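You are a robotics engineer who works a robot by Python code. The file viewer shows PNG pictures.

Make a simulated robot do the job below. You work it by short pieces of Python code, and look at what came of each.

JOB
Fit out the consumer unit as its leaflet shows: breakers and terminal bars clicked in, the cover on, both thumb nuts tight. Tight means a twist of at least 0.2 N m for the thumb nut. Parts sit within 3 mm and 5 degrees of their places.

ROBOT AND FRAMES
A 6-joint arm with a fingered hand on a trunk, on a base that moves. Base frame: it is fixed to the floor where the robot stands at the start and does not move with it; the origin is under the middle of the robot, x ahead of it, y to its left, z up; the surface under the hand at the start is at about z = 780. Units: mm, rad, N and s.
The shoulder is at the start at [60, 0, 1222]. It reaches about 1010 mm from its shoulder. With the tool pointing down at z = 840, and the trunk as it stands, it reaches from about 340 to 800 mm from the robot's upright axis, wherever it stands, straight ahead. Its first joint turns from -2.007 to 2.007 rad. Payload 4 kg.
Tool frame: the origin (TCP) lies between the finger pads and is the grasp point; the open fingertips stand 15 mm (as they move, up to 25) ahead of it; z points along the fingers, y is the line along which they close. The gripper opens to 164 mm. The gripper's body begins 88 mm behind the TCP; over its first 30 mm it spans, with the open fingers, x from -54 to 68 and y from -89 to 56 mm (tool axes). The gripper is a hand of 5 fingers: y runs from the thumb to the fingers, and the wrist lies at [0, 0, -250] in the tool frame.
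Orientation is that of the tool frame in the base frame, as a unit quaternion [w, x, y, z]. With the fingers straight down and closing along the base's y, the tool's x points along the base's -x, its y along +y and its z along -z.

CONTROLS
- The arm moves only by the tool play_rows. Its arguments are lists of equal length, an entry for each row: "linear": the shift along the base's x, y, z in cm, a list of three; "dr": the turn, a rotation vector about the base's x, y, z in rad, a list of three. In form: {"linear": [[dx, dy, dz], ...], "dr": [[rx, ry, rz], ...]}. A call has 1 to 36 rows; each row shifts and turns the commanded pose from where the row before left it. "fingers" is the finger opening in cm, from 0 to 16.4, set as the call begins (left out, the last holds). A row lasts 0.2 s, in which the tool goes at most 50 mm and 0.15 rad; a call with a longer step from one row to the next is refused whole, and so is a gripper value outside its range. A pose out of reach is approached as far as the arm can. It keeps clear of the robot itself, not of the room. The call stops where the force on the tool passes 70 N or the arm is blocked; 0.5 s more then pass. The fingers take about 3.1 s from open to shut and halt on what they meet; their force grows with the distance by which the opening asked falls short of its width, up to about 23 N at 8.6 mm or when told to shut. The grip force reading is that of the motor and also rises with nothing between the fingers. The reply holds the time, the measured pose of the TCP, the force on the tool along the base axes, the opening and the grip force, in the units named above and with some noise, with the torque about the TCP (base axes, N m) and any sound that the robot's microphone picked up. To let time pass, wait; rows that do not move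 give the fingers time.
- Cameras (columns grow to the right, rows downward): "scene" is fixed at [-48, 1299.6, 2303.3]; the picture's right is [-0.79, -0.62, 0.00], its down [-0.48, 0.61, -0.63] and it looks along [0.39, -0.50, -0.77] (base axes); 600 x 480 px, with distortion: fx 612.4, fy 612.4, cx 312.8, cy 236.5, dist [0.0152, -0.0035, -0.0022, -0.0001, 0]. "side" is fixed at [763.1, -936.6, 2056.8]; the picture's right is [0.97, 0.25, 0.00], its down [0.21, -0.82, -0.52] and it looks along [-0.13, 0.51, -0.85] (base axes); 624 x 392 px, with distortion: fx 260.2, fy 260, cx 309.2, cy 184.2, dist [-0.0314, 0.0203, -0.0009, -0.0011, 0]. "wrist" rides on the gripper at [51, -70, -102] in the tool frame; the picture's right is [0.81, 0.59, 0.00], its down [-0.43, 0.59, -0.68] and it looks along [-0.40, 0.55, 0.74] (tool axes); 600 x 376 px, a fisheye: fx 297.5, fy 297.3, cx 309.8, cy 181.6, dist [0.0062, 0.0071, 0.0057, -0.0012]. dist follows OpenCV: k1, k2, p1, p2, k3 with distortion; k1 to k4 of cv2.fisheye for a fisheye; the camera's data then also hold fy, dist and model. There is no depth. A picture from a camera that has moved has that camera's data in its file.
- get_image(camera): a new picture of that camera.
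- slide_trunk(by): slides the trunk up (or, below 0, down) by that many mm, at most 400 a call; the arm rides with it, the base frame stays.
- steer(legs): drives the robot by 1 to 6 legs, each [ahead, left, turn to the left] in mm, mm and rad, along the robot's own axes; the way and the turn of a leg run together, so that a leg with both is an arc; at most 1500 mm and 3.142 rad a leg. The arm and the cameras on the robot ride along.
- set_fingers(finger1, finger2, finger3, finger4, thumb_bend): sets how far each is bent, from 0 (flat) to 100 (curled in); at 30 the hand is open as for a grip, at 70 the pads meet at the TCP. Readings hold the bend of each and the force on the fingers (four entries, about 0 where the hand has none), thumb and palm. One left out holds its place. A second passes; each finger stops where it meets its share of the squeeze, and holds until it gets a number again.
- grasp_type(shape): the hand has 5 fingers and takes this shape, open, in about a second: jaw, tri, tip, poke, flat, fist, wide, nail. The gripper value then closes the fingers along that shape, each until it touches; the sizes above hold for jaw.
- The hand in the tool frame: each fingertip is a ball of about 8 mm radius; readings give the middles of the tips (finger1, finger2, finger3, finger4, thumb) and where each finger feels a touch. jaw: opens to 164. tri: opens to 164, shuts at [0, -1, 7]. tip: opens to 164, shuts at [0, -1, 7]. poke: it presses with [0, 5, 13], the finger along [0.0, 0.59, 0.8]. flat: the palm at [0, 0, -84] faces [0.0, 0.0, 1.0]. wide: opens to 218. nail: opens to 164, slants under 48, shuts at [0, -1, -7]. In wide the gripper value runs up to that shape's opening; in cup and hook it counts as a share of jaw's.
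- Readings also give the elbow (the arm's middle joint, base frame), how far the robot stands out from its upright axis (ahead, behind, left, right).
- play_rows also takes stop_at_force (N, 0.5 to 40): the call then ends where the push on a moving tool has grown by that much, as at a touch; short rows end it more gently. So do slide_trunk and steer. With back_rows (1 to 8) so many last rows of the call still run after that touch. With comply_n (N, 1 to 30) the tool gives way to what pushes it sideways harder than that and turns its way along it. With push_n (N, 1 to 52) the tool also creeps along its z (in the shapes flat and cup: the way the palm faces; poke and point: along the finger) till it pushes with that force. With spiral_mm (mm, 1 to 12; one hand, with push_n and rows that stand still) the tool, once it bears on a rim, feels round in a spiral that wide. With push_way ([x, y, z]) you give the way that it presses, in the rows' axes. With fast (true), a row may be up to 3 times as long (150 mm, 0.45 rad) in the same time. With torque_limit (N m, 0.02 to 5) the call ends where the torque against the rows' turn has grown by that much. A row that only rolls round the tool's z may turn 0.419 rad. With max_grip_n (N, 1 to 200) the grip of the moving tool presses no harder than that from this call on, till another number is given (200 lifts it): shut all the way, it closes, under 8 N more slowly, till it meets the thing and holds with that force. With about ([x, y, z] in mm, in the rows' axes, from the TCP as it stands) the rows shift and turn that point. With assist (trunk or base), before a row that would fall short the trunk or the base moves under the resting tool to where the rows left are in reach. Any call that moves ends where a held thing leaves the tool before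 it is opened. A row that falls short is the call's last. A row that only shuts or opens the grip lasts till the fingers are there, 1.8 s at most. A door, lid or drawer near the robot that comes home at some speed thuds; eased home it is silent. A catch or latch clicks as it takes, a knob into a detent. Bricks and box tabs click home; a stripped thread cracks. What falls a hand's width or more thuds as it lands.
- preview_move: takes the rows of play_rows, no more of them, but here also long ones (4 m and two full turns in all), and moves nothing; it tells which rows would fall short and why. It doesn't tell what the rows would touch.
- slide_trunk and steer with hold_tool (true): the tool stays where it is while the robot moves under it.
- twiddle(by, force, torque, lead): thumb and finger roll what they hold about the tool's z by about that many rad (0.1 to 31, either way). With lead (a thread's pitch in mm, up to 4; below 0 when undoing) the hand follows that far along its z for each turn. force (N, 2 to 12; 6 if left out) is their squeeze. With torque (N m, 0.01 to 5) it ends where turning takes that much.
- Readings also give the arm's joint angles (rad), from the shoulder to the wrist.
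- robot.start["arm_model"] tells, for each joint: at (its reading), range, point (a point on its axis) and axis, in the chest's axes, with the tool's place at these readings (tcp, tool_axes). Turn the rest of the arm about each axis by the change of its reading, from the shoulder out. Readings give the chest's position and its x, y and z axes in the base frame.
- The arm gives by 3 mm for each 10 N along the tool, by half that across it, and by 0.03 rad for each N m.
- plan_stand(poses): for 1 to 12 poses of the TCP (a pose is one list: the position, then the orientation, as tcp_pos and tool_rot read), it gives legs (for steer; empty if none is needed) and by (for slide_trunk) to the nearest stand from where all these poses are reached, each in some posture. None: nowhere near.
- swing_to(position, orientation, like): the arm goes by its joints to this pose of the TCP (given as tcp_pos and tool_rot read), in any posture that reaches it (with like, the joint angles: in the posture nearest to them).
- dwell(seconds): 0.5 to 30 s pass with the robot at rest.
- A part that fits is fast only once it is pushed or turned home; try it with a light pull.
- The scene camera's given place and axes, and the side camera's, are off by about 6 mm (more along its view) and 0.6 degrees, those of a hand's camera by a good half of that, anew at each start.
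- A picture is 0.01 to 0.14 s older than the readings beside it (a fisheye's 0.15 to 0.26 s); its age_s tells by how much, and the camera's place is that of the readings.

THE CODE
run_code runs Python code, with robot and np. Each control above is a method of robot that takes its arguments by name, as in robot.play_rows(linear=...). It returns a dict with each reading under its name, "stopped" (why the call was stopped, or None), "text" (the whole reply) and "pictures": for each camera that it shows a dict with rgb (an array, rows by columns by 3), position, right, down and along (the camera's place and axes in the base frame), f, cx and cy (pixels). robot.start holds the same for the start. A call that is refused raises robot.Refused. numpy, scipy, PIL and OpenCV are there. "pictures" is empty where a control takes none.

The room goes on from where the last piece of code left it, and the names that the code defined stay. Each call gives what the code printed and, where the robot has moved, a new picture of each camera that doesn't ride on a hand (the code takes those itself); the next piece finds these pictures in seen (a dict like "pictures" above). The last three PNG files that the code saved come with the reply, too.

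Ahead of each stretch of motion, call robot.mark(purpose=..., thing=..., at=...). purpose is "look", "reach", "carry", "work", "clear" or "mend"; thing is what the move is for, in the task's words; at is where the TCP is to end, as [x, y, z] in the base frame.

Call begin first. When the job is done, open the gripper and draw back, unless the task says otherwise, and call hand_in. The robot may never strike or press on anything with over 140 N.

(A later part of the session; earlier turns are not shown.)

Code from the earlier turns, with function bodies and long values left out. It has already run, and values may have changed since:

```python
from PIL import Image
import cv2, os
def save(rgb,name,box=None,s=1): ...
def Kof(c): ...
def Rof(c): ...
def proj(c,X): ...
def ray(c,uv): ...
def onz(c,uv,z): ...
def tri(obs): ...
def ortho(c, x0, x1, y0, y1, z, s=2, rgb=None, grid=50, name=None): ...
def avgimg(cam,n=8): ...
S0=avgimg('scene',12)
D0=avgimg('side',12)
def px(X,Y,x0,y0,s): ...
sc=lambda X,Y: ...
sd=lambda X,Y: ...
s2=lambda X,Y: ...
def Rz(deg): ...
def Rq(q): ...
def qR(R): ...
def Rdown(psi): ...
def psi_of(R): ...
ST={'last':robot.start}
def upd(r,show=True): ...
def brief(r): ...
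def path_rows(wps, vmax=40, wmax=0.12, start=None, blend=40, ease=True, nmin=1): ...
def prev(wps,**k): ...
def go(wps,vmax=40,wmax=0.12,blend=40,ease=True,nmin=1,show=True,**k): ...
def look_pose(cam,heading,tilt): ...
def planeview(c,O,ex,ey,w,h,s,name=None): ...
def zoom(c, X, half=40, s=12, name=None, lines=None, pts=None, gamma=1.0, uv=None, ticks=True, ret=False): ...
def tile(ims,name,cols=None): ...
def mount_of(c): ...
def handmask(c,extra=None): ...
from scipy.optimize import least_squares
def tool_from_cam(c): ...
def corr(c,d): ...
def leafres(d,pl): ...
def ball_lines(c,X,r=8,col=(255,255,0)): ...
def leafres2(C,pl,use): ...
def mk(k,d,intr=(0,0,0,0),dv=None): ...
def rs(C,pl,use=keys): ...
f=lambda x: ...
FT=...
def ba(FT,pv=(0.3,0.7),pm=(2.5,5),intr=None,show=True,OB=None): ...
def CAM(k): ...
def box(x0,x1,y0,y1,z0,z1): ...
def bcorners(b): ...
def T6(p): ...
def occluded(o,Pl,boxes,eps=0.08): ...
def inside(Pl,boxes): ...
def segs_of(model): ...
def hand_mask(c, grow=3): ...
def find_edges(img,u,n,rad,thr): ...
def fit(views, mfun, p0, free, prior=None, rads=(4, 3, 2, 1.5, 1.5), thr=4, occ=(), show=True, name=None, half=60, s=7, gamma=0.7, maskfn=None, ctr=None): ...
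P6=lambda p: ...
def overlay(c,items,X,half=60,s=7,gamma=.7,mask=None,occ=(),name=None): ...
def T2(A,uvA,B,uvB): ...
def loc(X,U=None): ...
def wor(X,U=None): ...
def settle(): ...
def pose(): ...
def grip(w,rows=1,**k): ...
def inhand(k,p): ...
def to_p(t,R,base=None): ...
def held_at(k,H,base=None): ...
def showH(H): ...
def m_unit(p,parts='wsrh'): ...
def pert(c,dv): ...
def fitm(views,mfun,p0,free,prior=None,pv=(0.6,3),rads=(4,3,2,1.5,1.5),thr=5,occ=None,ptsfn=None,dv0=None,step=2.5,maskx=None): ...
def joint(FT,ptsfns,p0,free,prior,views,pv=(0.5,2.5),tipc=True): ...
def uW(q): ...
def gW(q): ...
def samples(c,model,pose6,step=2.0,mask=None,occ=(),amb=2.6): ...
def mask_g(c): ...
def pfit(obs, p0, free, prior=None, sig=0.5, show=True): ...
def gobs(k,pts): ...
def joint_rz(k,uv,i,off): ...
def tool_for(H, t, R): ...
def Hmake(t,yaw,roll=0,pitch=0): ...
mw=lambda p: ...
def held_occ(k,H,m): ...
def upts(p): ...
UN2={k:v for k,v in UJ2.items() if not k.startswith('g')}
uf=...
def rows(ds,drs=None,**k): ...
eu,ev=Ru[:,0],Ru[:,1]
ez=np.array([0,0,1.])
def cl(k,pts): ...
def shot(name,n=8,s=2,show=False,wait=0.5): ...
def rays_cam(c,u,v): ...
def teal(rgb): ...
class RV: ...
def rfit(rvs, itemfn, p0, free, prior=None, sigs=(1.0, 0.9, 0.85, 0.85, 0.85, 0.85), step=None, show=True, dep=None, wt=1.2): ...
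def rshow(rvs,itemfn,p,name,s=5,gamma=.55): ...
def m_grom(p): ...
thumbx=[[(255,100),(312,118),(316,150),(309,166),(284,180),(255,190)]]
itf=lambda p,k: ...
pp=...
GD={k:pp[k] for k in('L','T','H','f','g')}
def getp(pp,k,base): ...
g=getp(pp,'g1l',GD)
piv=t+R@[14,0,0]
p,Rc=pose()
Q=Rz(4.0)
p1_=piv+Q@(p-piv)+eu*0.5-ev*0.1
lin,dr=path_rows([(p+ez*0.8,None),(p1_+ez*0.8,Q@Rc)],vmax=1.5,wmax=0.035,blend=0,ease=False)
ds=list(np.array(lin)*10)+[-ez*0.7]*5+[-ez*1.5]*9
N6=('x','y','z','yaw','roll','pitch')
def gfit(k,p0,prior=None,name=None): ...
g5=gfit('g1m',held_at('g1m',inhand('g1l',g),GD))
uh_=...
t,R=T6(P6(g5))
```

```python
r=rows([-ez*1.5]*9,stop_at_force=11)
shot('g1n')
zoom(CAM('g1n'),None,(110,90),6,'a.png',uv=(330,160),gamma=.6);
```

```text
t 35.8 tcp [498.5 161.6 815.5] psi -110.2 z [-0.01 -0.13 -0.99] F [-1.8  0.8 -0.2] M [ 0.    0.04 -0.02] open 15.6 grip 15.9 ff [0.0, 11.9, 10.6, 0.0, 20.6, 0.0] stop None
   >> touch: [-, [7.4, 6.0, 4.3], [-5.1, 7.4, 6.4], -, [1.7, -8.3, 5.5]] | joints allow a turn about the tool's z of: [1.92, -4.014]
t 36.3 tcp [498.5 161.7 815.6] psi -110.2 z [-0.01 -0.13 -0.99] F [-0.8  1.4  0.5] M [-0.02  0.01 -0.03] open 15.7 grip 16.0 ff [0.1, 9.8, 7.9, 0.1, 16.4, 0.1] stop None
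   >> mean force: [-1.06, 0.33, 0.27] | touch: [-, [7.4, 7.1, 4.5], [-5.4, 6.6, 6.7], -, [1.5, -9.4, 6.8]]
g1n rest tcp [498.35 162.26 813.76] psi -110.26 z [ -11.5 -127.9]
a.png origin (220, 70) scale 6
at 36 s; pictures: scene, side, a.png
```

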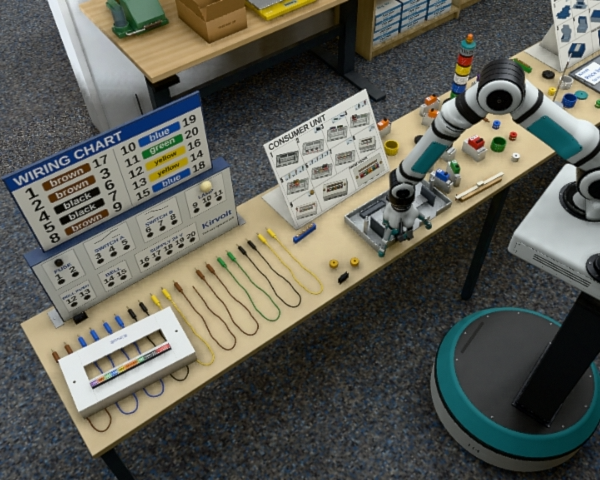

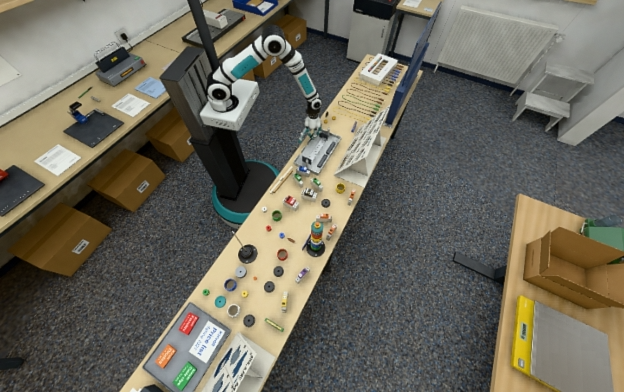

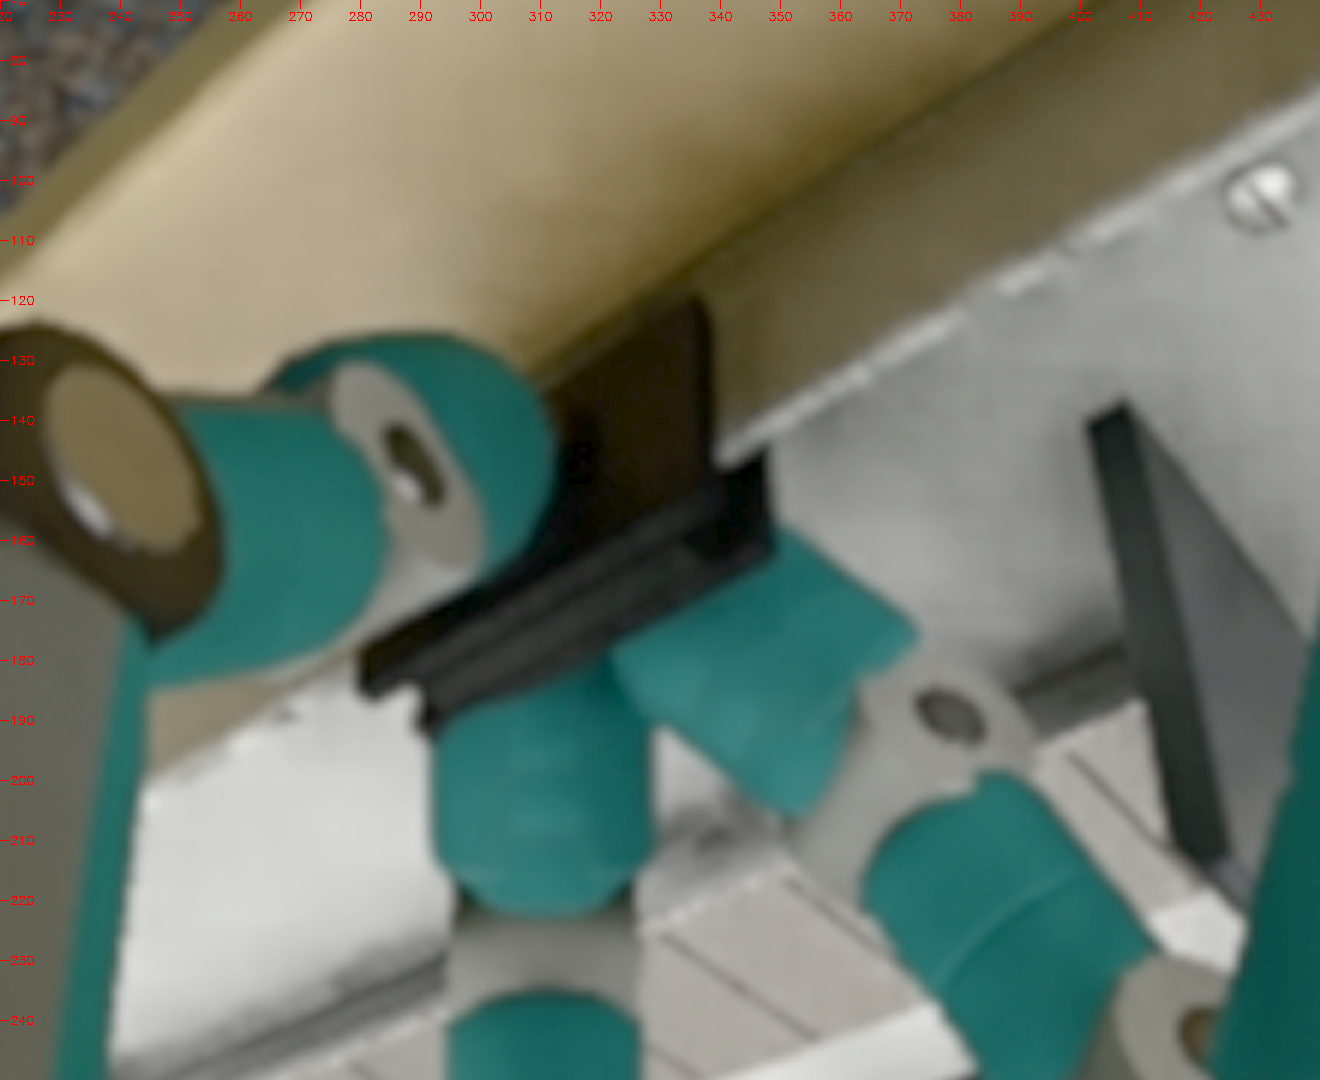

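```python
dr=[(-ev*np.radians(0.0)).tolist()]*9
p,Rc=pose(); ax=np.cross(Rc[:,2],[0,0,-1.]); ax/=np.linalg.norm(ax)
dr=[(ax*np.radians(0.6)).tolist()]*5+[[0,0,0]]*4
r=rows([-ez*1.5-eu*(-0.1)]*5+[-ez*1.5]*4,dr,stop_at_force=15)
shot('g1o'); print(ST['last']['fingertips'])
zoom(CAM('g1o'),None,(140,110),5,'a.png',uv=(330,150),gamma=.6);
```

```text
t 38.6 tcp [498.6 162.1 804.8] psi -110.3 z [-0.01 -0.08 -1.  ] F [-3.3  1.2 12.4] M [-0.03  0.01 -0.02] open 15.7 grip 22.9 ff [0.0, 14.0, 14.4, 0.0, 27.1, 0.0] stop None
   >> touch: [-, [6.6, 6.2, 4.8], [-4.4, 5.0, 6.4], -, [0.0, -9.2, 6.0]] | joints allow a turn about the tool's z of: [2.094, -3.84]
t 39.1 tcp [498.6 162.1 804.8] psi -110.3 z [-0.01 -0.08 -1.  ] F [-3.4 -0.5 13.2] M [-0.07  0.01 -0.03] open 15.7 grip 23.4 ff [0.0, 14.0, 14.5, 0.0, 27.1, 0.0] stop None
   >> mean force: [-4.1, 0.42, 12.79] | touch: [-, [7.1, 6.1, 5.6], [-5.5, 6.0, 5.3], -, [-0.3, -8.2, 5.2]]
g1o rest tcp [498.42 162.38 805.12] psi -110.40 z [ -6.8 -77.8]
[[88.9, -29.2, 4.4], [8.0, 10.6, 5.0], [-8.5, 9.6, 4.2], [-88.9, -29.7, 5.2], [0.2, -14.2, 5.3]]
a.png origin (190, 40) scale 5
at 39 s; pictures: scene, side, a.png
```

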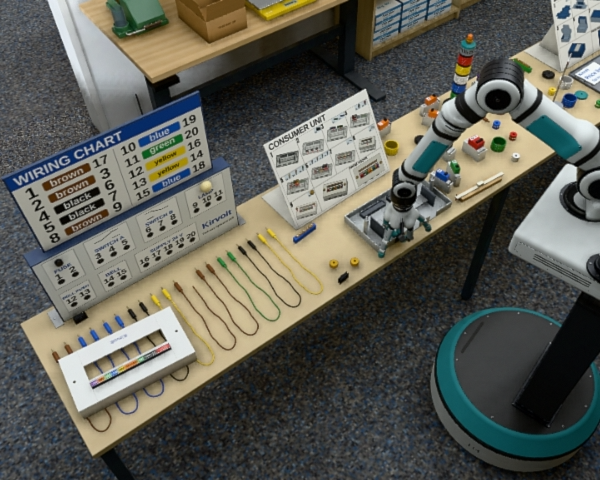

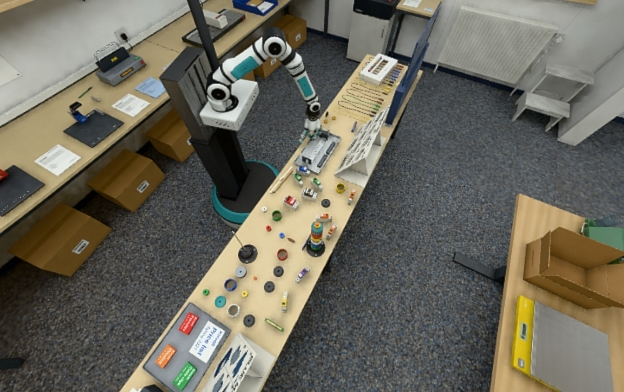

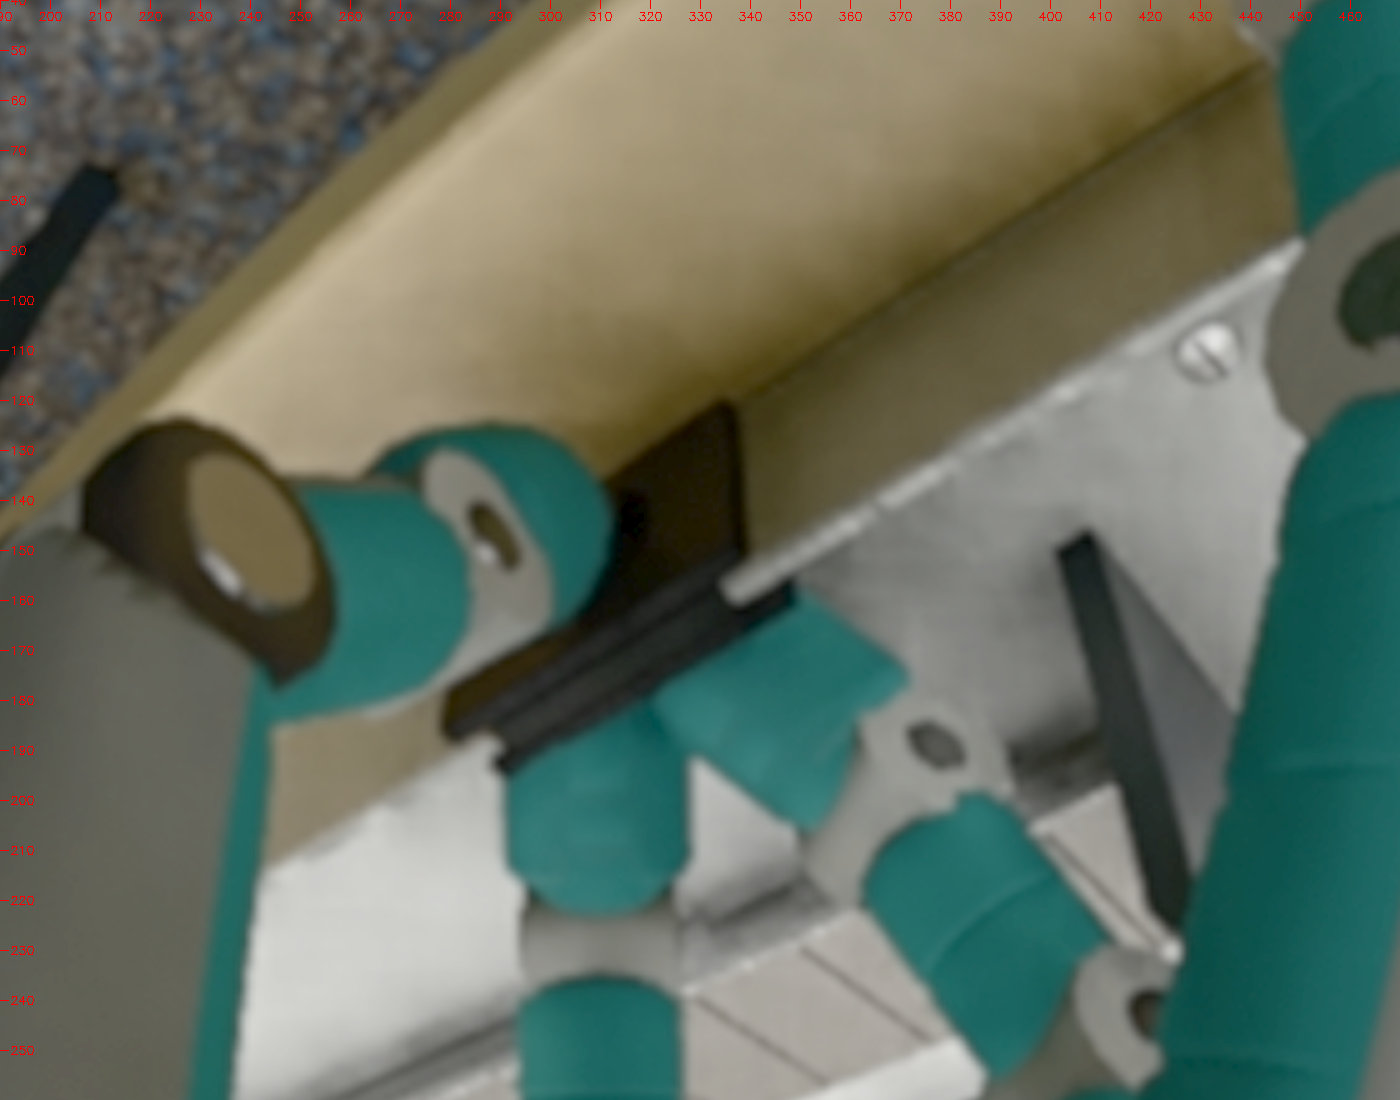

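```python
UG=dict(UN2,x=561.3,y=69.9,z=780.3,yaw=-104.3,roll=0,pitch=0)
Lh,Wh,Hh=UG['L']/2,UG['W']/2,UG['H']
P3={n:tri([(CAM(k),np.array(v)) for k,v in o.items()])[0] for n,o in FT.items()}
sb=lambda X,Y: px(X,Y,285,165,7); da=lambda X,Y: px(X,Y,270,100,9)
SP=[(wor([-Lh,Wh,Hh],UG),sb(415,360)),(wor([Lh,Wh,Hh],UG),sb(922,57)),(wor([Lh,-Wh,Hh],UG),sb(1171,258)),(wor([-Lh,-Wh,0],UG),sb(657,617)),(P3['disc'],s2(127,835)),
(P3['nutL'],sc(817,778)),(P3['nutR'],sc(1008,658)),(P3['nut9'],sc(455,893)),(np.array([704.4,361,792]),sb(171,563)),(P3['screwR'],sb(910,135)),(P3['screwFL'],sb(663,558))]
DP=[(wor([-Lh,Wh,Hh],UG),da(645,338)),(wor([Lh,Wh,Hh],UG),da(432,662)),(wor([Lh,-Wh,Hh],UG),da(216,566)),(wor([-Lh,-Wh,Hh],UG),da(428,256)),(P3['disc'],da(503,925)),(np.array([704.4,361,792]),da(708,197))]
def pnp(c,PP):
    f=lambda x:np.r_[np.ravel([proj(pert(c,x),X)-uv for X,uv in PP])/0.5,x[:3]/6,x[3:]/10]
    s=least_squares(f,np.zeros(6)); print(s.x,(s.fun[:-6]*.5).round(1)); return s.x
DS=pnp(S0,SP); DD=pnp(D0,DP)
SC=lambda c=None: pert(c or S0,DS); SD=lambda c=None: pert(c or D0,DD)
tile([ortho(SC(),490,650,270,450,803,4,grid=20),ortho(SD(),490,650,270,450,803,4,grid=20)],'a.png')
gA=fit([SC()],m_grom,dict(GD,x=548,y=385,z=780,yaw=92),['x','y','yaw'],name='b.png',half=15,s=20,rads=(2,1.5,1),gamma=.6)
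print('nuts',tri([(SC(),sb(341,682)),(SD(),da(574,160))]),tri([(SC(),sb(488,670)),(SD(),da(503,192))]))
```

```text
[-0.74  0.2  -3.73 -1.33  2.68 -3.91] [ 1.1 -0.8 -0.2 -0.3 -0.2 -0.6  0.5 -0.1  0.1 -0.3  0.2 -0.1 -0.1  0.   0.3  0.   0.6 -0.1 -0.1  0.3 -2.2  1.9]
[ 1.56 -0.93  1.88 -0.61 -2.39 -6.1 ] [-0.3 -0.2  0.4  0.2 -0.7 -0.3  0.4 -0.3  0.3  0.2  0.   0.5]
fit n 7 rms 0.12 x=546.49(1.04) y=395.57(4.04) yaw=88.27(6.77)
nuts (array([600.77, 372.85, 798.2 ]), [array([0.5, 0.2]), array([ 0.2, -0. ])]) (array([555.05, 327.55, 797.11]), [array([0.2, 0.1]), array([ 0.1, -0. ])])
at 39 s; pictures: a.png, b.png
```

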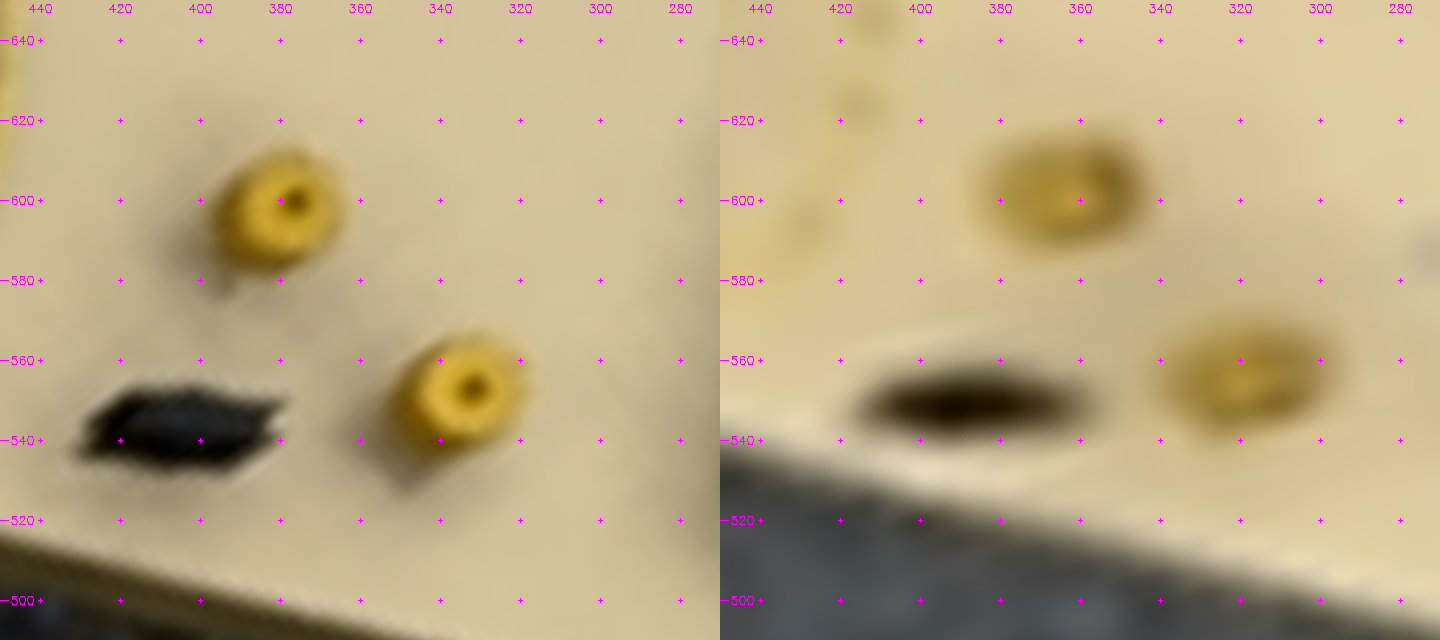

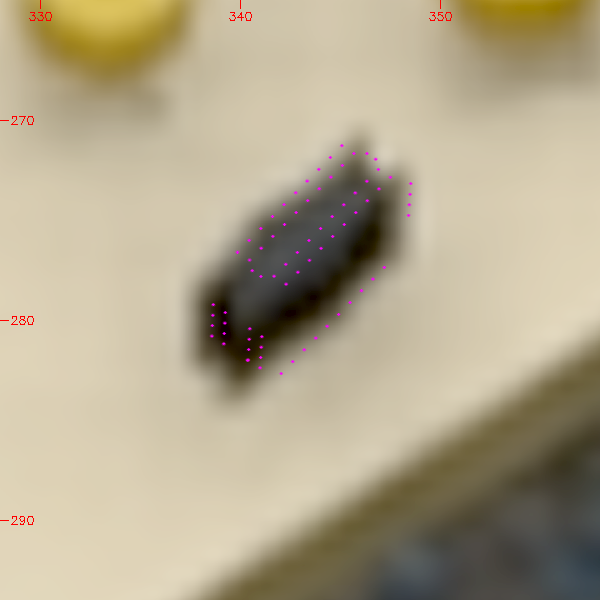

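```python
robot.mark(purpose='clear',thing='grommet',at=[498,162,870])
rows([ez*2.0,ez*1.5,ez*0.5],fingers=2.3)
p,Rc=pose()
robot.mark(purpose='reach',thing='grommet',at=[548,397,802])
go([(p+ez*25-ev*1,None),(p+ez*80-ev*3,Rdown(-104)),([535,390,885],Rdown(-92)),([541,398,845],Rdown(-90))],vmax=35,blend=20)
shot('g2a',show=True); print(ST['last']['fingertips'])
```

```text
t 40.2 tcp [500.  160.8 804.3] psi -110.3 z [-0.01 -0.08 -1.  ] F [-0.7 -0.1  0.8] M [-0.02  0.    0.  ] open 23.3 grip 0.0 ff [0.0, 0.0, 0.0, 0.0, 0.2, 0.0] stop None
   >> joints allow a turn about the tool's z of: [2.094, -3.84]
t 43.1 tcp [540.4 398.1 845.9] psi -90.2 z [ 0.01  0.   -1.  ] F [-0.1 -0.5 -0.1] M [ 0.02  0.02 -0.02] open 23.2 grip 0.0 ff [0.1, 0.0, 0.0, 0.0, 0.0, 0.0] stop None
   >> joints allow a turn about the tool's z of: [2.269, -3.665]
t 43.6 tcp [540.4 397.8 845.7] psi -90.2 z [ 0.01  0.   -1.  ] F [-0.1 -0.4  0.4] M [-0.01  0.01  0.02] open 23.2 grip 0.1 ff [0.1, 0.0, 0.1, 0.0, 0.0, 0.0] stop None
   >> mean force: [0.28, -0.1, 0.07]
g2a rest tcp [539.07 397.2  844.56] psi -90.15 z [ 5.  -0.2]
[[113.3, -37.3, -11.3], [11.0, 14.8, 6.3], [-11.4, 14.5, 5.8], [-113.0, -36.7, -10.9], [-0.5, -20.5, 6.0]]
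at 44 s; pictures: scene, side, g2a.png
```

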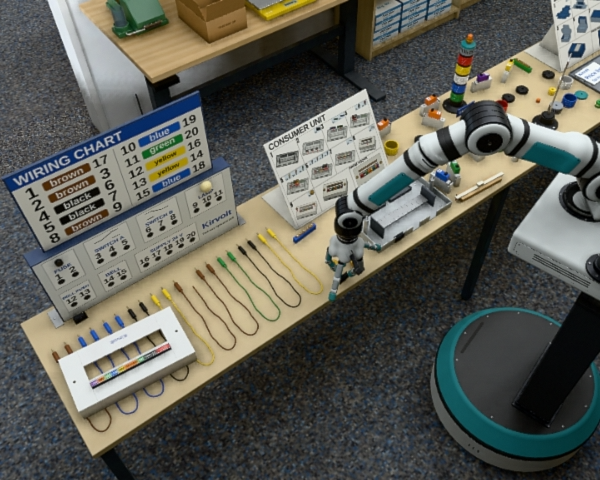

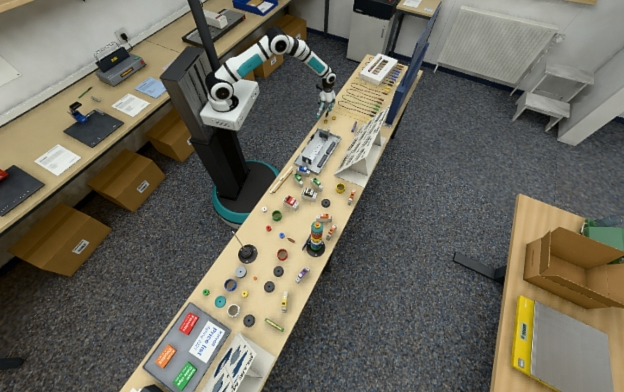

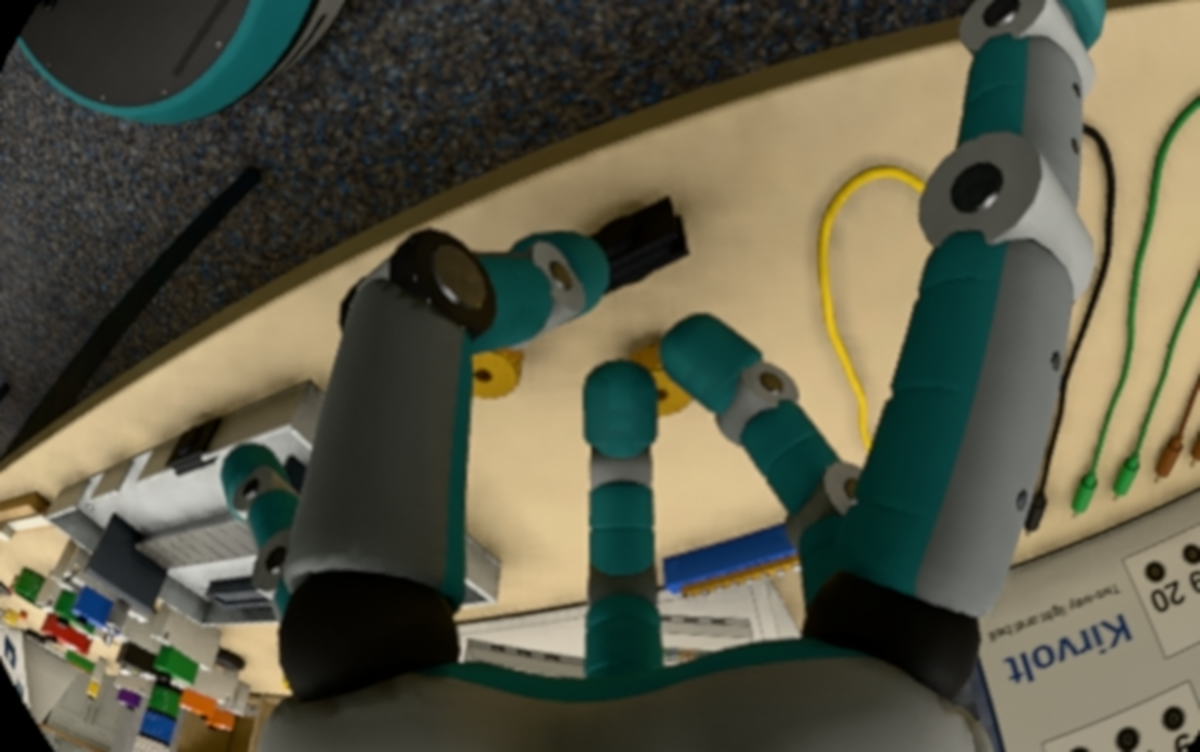

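```python
ZT=780.3
gA=pfit(gobs('g2a',[(334.5,98),(340.5,107),(345,126),None,None]),dict(GD,x=547,y=397,z=ZT-0.5,yaw=90),['x','y','yaw'])
v=[RV('g2a',(295,90,352,150),excl=[[(280,110),(300,116),(308,130),(306,150),(280,150)]])]; it=lambda p,k:[(m_grom(p),P6(p))]
gA=rfit(v,it,gA,['x','y','yaw'],step=dict(yaw=.4)); rshow(v,it,gA,'a.png',6)
print(inhand('g2a',gA)[0])
```

```text
pfit x=546.60(0.87) y=395.69(0.20) yaw=87.79(2.67) res [-0.1, -0.1, -0.5, -1.2, 0.6, 1.2]
rfit [0.2980000078678131] x=546.48(0.02,-0.04) y=395.74(0.02,+0.00) yaw=89.65(0.08,+0.12)
[-1.42  7.09 64.79]
at 44 s; pictures: a.png
```

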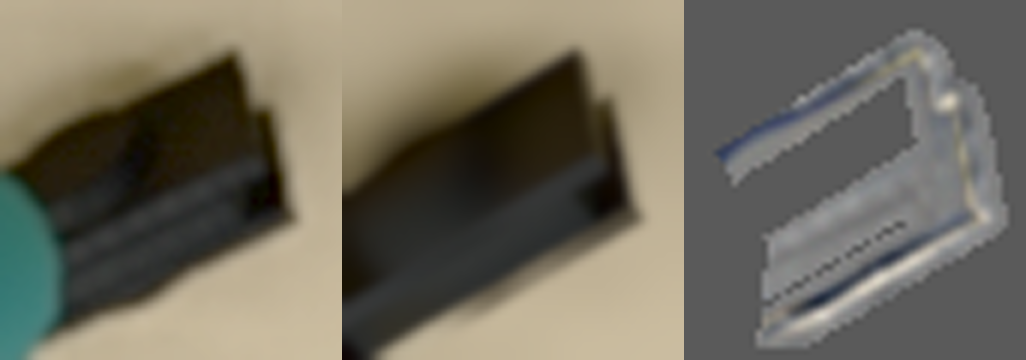

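```python
v=[RV('g2a',(295,90,352,150),excl=[[(280,100),(314,98),(319,117),(308,125),(308,132),(322,133),(326,150),(280,150)]])]
gA=rfit(v,it,dict(gA,yaw=88),['x','y','yaw'],step=dict(yaw=.4),sigs=(1,.9,.85,.85,.85,.85,.85,.85)); rshow(v,it,gA,'a.png',6)
Rg=Rdown(gA['yaw']-180); pg=np.array([gA['x'],gA['y'],gA['z']+21.8])+Rg[:,1]*0.8
go([(pg+ez*20,Rg),(pg,Rg)],vmax=12,blend=5)
r=grip(0); print(r['fingertips'])
shot('g2b',wait=0)
gb=gfit('g2b',held_at('g2b',Hmake([0,-1,21.8],180),GD),dict(z=.3,roll=.3,pitch=.3),name='b.png'); showH(inhand('g2b',gb))
```

```text
rfit [0.2630000114440918] x=545.32(0.03,-0.14) y=395.74(0.01,-0.01) yaw=85.88(0.15,-0.48)
t 45.2 tcp [547.7 397.4 801.6] psi -94.1 z [-0.01  0.   -1.  ] F [ 0.4 -0.7 -0.3] M [-0.01  0.   -0.04] open 23.2 grip 0.1 ff [0.0, 0.0, 0.1, 0.0, 0.0, 0.0] stop None
   >> joints allow a turn about the tool's z of: [2.269, -3.665]
t 46.5 tcp [547.8 397.5 801.7] psi -94.1 z [-0.01  0.   -1.  ] F [-0.3  0.   0. ] M [0.   0.01 0.01] open 16.9 grip 23.2 ff [0.0, 12.9, 10.8, 0.1, 20.6, 0.0] stop None
   >> mean force: [0.18, -0.09, -0.01] | touch: [-, [5.1, 7.2, 6.2], [-6.9, 6.7, 4.5], -, [0.0, -9.3, 4.6]] | joints allow a turn about the tool's z of: [2.269, -3.665]
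[[103.1, -34.2, -2.6], [6.6, 11.8, 5.6], [-6.8, 11.5, 5.0], [-104.0, -33.9, -3.0], [-0.2, -15.9, 4.4]]
g2b rest tcp [546.72 396.83 801.61] psi -94.05 z [-5.7  2.1]
rfit [0.24400000274181366] x=545.60(0.05,-0.17) y=395.76(0.05,-0.02) z=780.77(0.09,+0.35) yaw=84.06(0.10,-0.16) roll=0.50(0.10,-0.15) pitch=0.74(0.13,+0.07)
in hand t [-1.18 -0.92 20.84] rot(deg) [178.1    0.16   0.82]
at 46 s; pictures: scene, side, a.png, b.png
```

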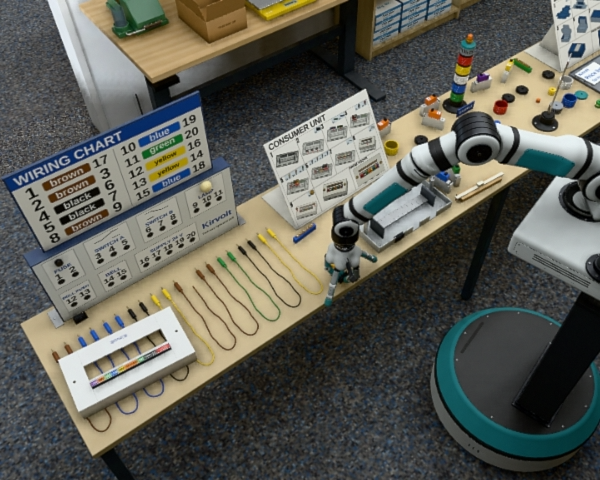

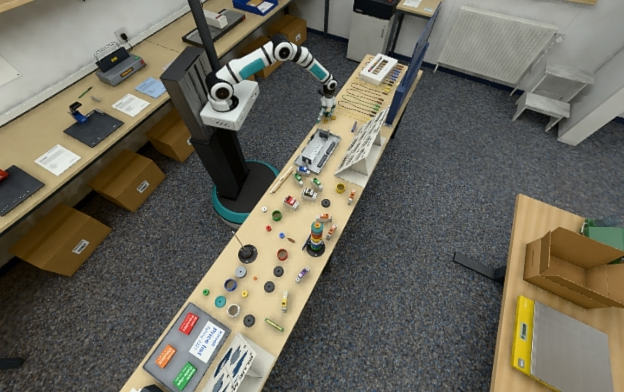

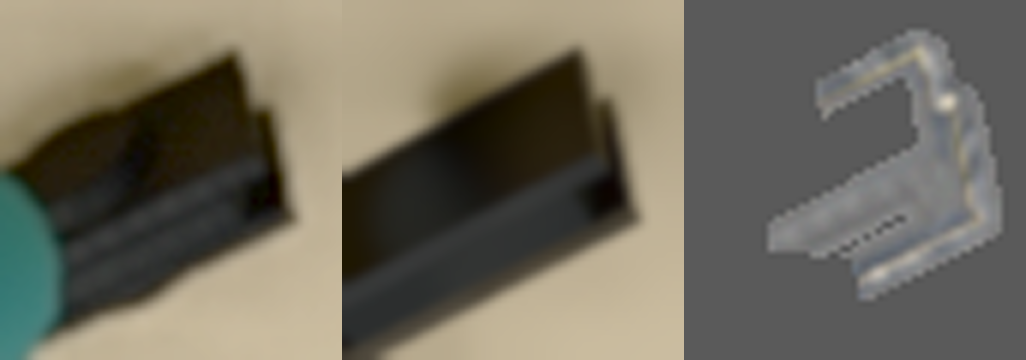

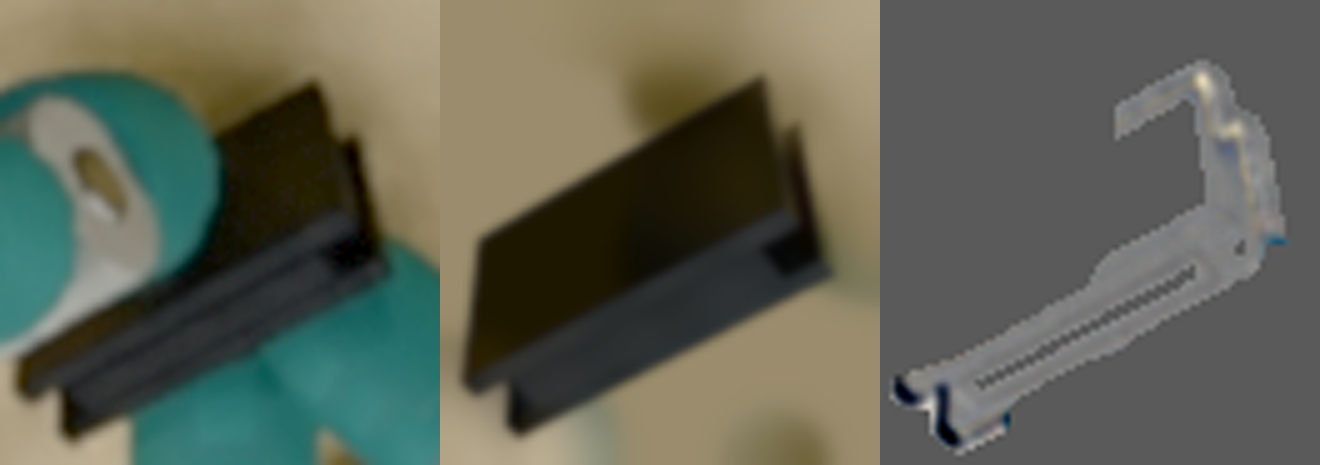

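```python
tile([zoom(CAM('w0'),None,(35,60),7,uv=(340,150)),zoom(SC(),None,(35,30),12,uv=(480,186)),zoom(SD(),None,(20,25),14,uv=(282,180))],'a.png')
zoom(CAM('g1e'),None,(50,35),12,'b.png',uv=(105,250));
```

```text
b.png origin (55, 215) scale 12
at 46 s; pictures: b.png
```

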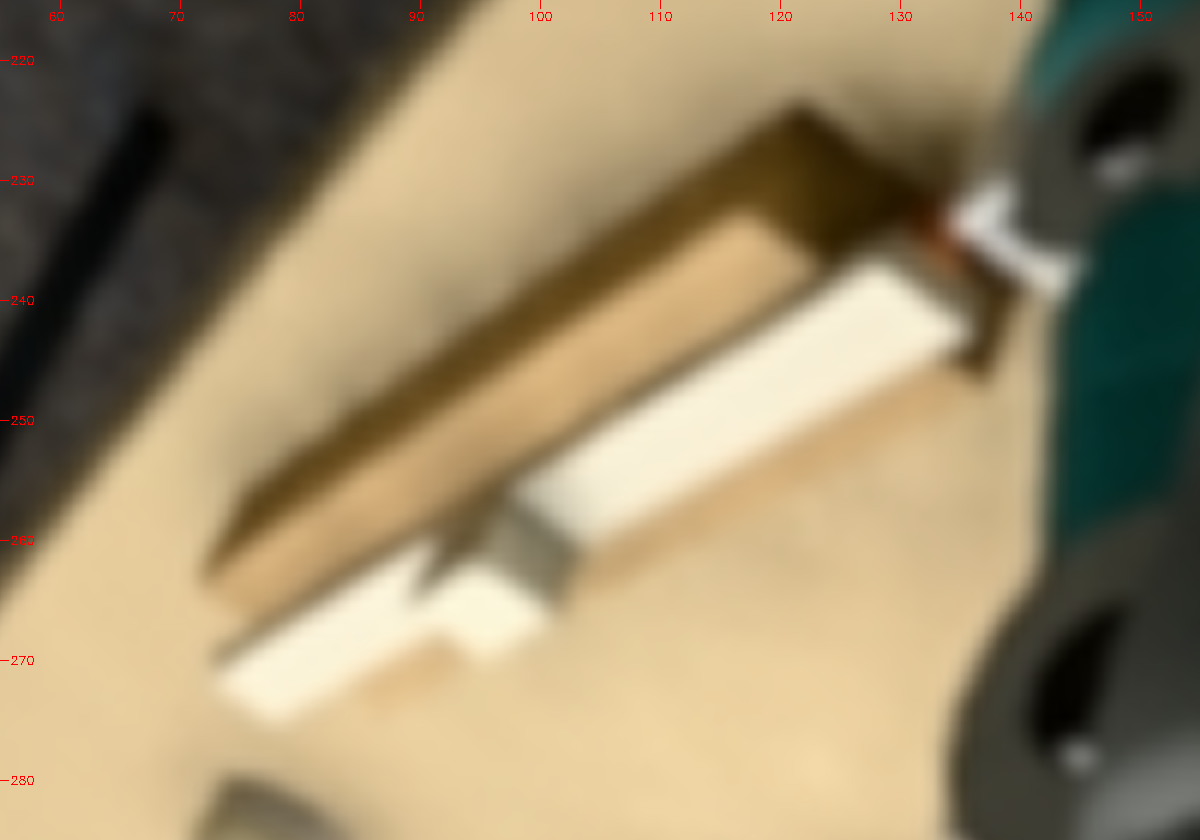

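```python
def tile(ims,name,cols=None):
    cols=cols or len(ims); h=max(i.shape[0] for i in ims); ws=[max(i.shape[1] for i in ims[c::cols]) for c in range(cols)]
    rows_=int(np.ceil(len(ims)/cols)); o=np.zeros((rows_*h,sum(ws),3),np.uint8)
    for k,i in enumerate(ims):
        x=sum(ws[:k%cols]); o[(k//cols)*h:(k//cols)*h+i.shape[0],x:x+i.shape[1]]=i
    f=1900/max(o.shape[:2])
    if f<1: o=cv2.resize(o,None,fx=f,fy=f,interpolation=cv2.INTER_AREA)
    Image.fromarray(o).save(name)
Xb,e=T2('g1e',(132,240),'w0',(354,197.5)); print(Xb,loc(Xb,UG),e)
Xb2,e=T2('g1e',(75.5,273),'w0',(327,104)); print(Xb2,loc(Xb2,UG),e)
for uv in[(121.5,223.5)]: print('holder corner',loc(onz(CAM('g1e'),uv,780),UG))
```

```text
[442.42 -92.96 800.1 ] [187.18 -74.98  19.8 ] [array([0.7, 0.7]), array([ 0.5, -0.3])]
[ 373.93 -292.16  799.3 ] [397.12 -92.14  19.  ] [array([-0.3, -0.2]), array([-0.4,  0.2])]
holder corner [203.11 -92.7   -0.3 ]
at 46 s; pictures: none, as the robot has not moved
```

```python
Hg=Hmake([-1.3,-1.0,21.2],178.3,0.3,0.5)
tn=wor([74.6,-83.0,0],UG); tn[2]=812
pt,Rt=tool_for(Hg,tn,Rz(75.7))
robot.mark(purpose='carry',thing='grommet',at=[pt[0],pt[1],805])
p,Rc=pose()
go([(p+ez*50,None),(pt+ez*22,Rt),(pt,Rt)],vmax=35,blend=18)
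shot('g2c',show=True)
gc=gfit('g2c',held_at('g2c',Hg,GD),dict(z=.7,x=.7),name='b.png'); Hg=inhand('g2c',gc); showH(Hg)
overlay('g2c',[(m_unit(UG,'wsh'),P6(UG))],tn,(140,135),5,.8,name='a.png');
```

```text
t 50.0 tcp [465.3  19.6 835.6] psi -102.3 z [ 0.01  0.01 -1.  ] F [-0.5  0.3 -0.2] M [ 0.02 -0.01  0.  ] open 16.1 grip 23.8 ff [0.0, 13.6, 11.0, 0.1, 22.6, 0.1] stop None
   >> touch: [-, [4.8, 6.0, 6.7], [-6.2, 5.8, 5.0], -, [-0.7, -10.4, 4.8]] | joints allow a turn about the tool's z of: [2.793, -3.142]
t 50.5 tcp [465.2  19.6 835.7] psi -102.3 z [ 0.01  0.01 -1.  ] F [ 0.2  0.  -0.1] M [0.   0.02 0.  ] open 16.1 grip 22.7 ff [0.2, 13.6, 11.0, 0.0, 22.7, 0.0] stop None
   >> mean force: [-0.38, 0.26, -0.32] | touch: [-, [4.6, 6.3, 6.6], [-6.0, 6.2, 5.4], -, [0.1, -9.6, 5.3]]
g2c rest tcp [464.44  20.36 833.42] psi -102.39 z [7.5 7.8]
rfit [0.2619999945163727] x=461.61(0.03,-0.04) y=19.47(0.04,-0.03) z=814.89(0.06,+0.09) yaw=73.69(0.07,-0.07) roll=-0.70(0.11,-0.03) pitch=4.05(0.09,+0.18)
in hand t [-1.65 -2.68 18.5 ] rot(deg) [176.11  -0.42   4.6 ]
at 50 s; pictures: scene, side, g2c.png, b.png, a.png
```

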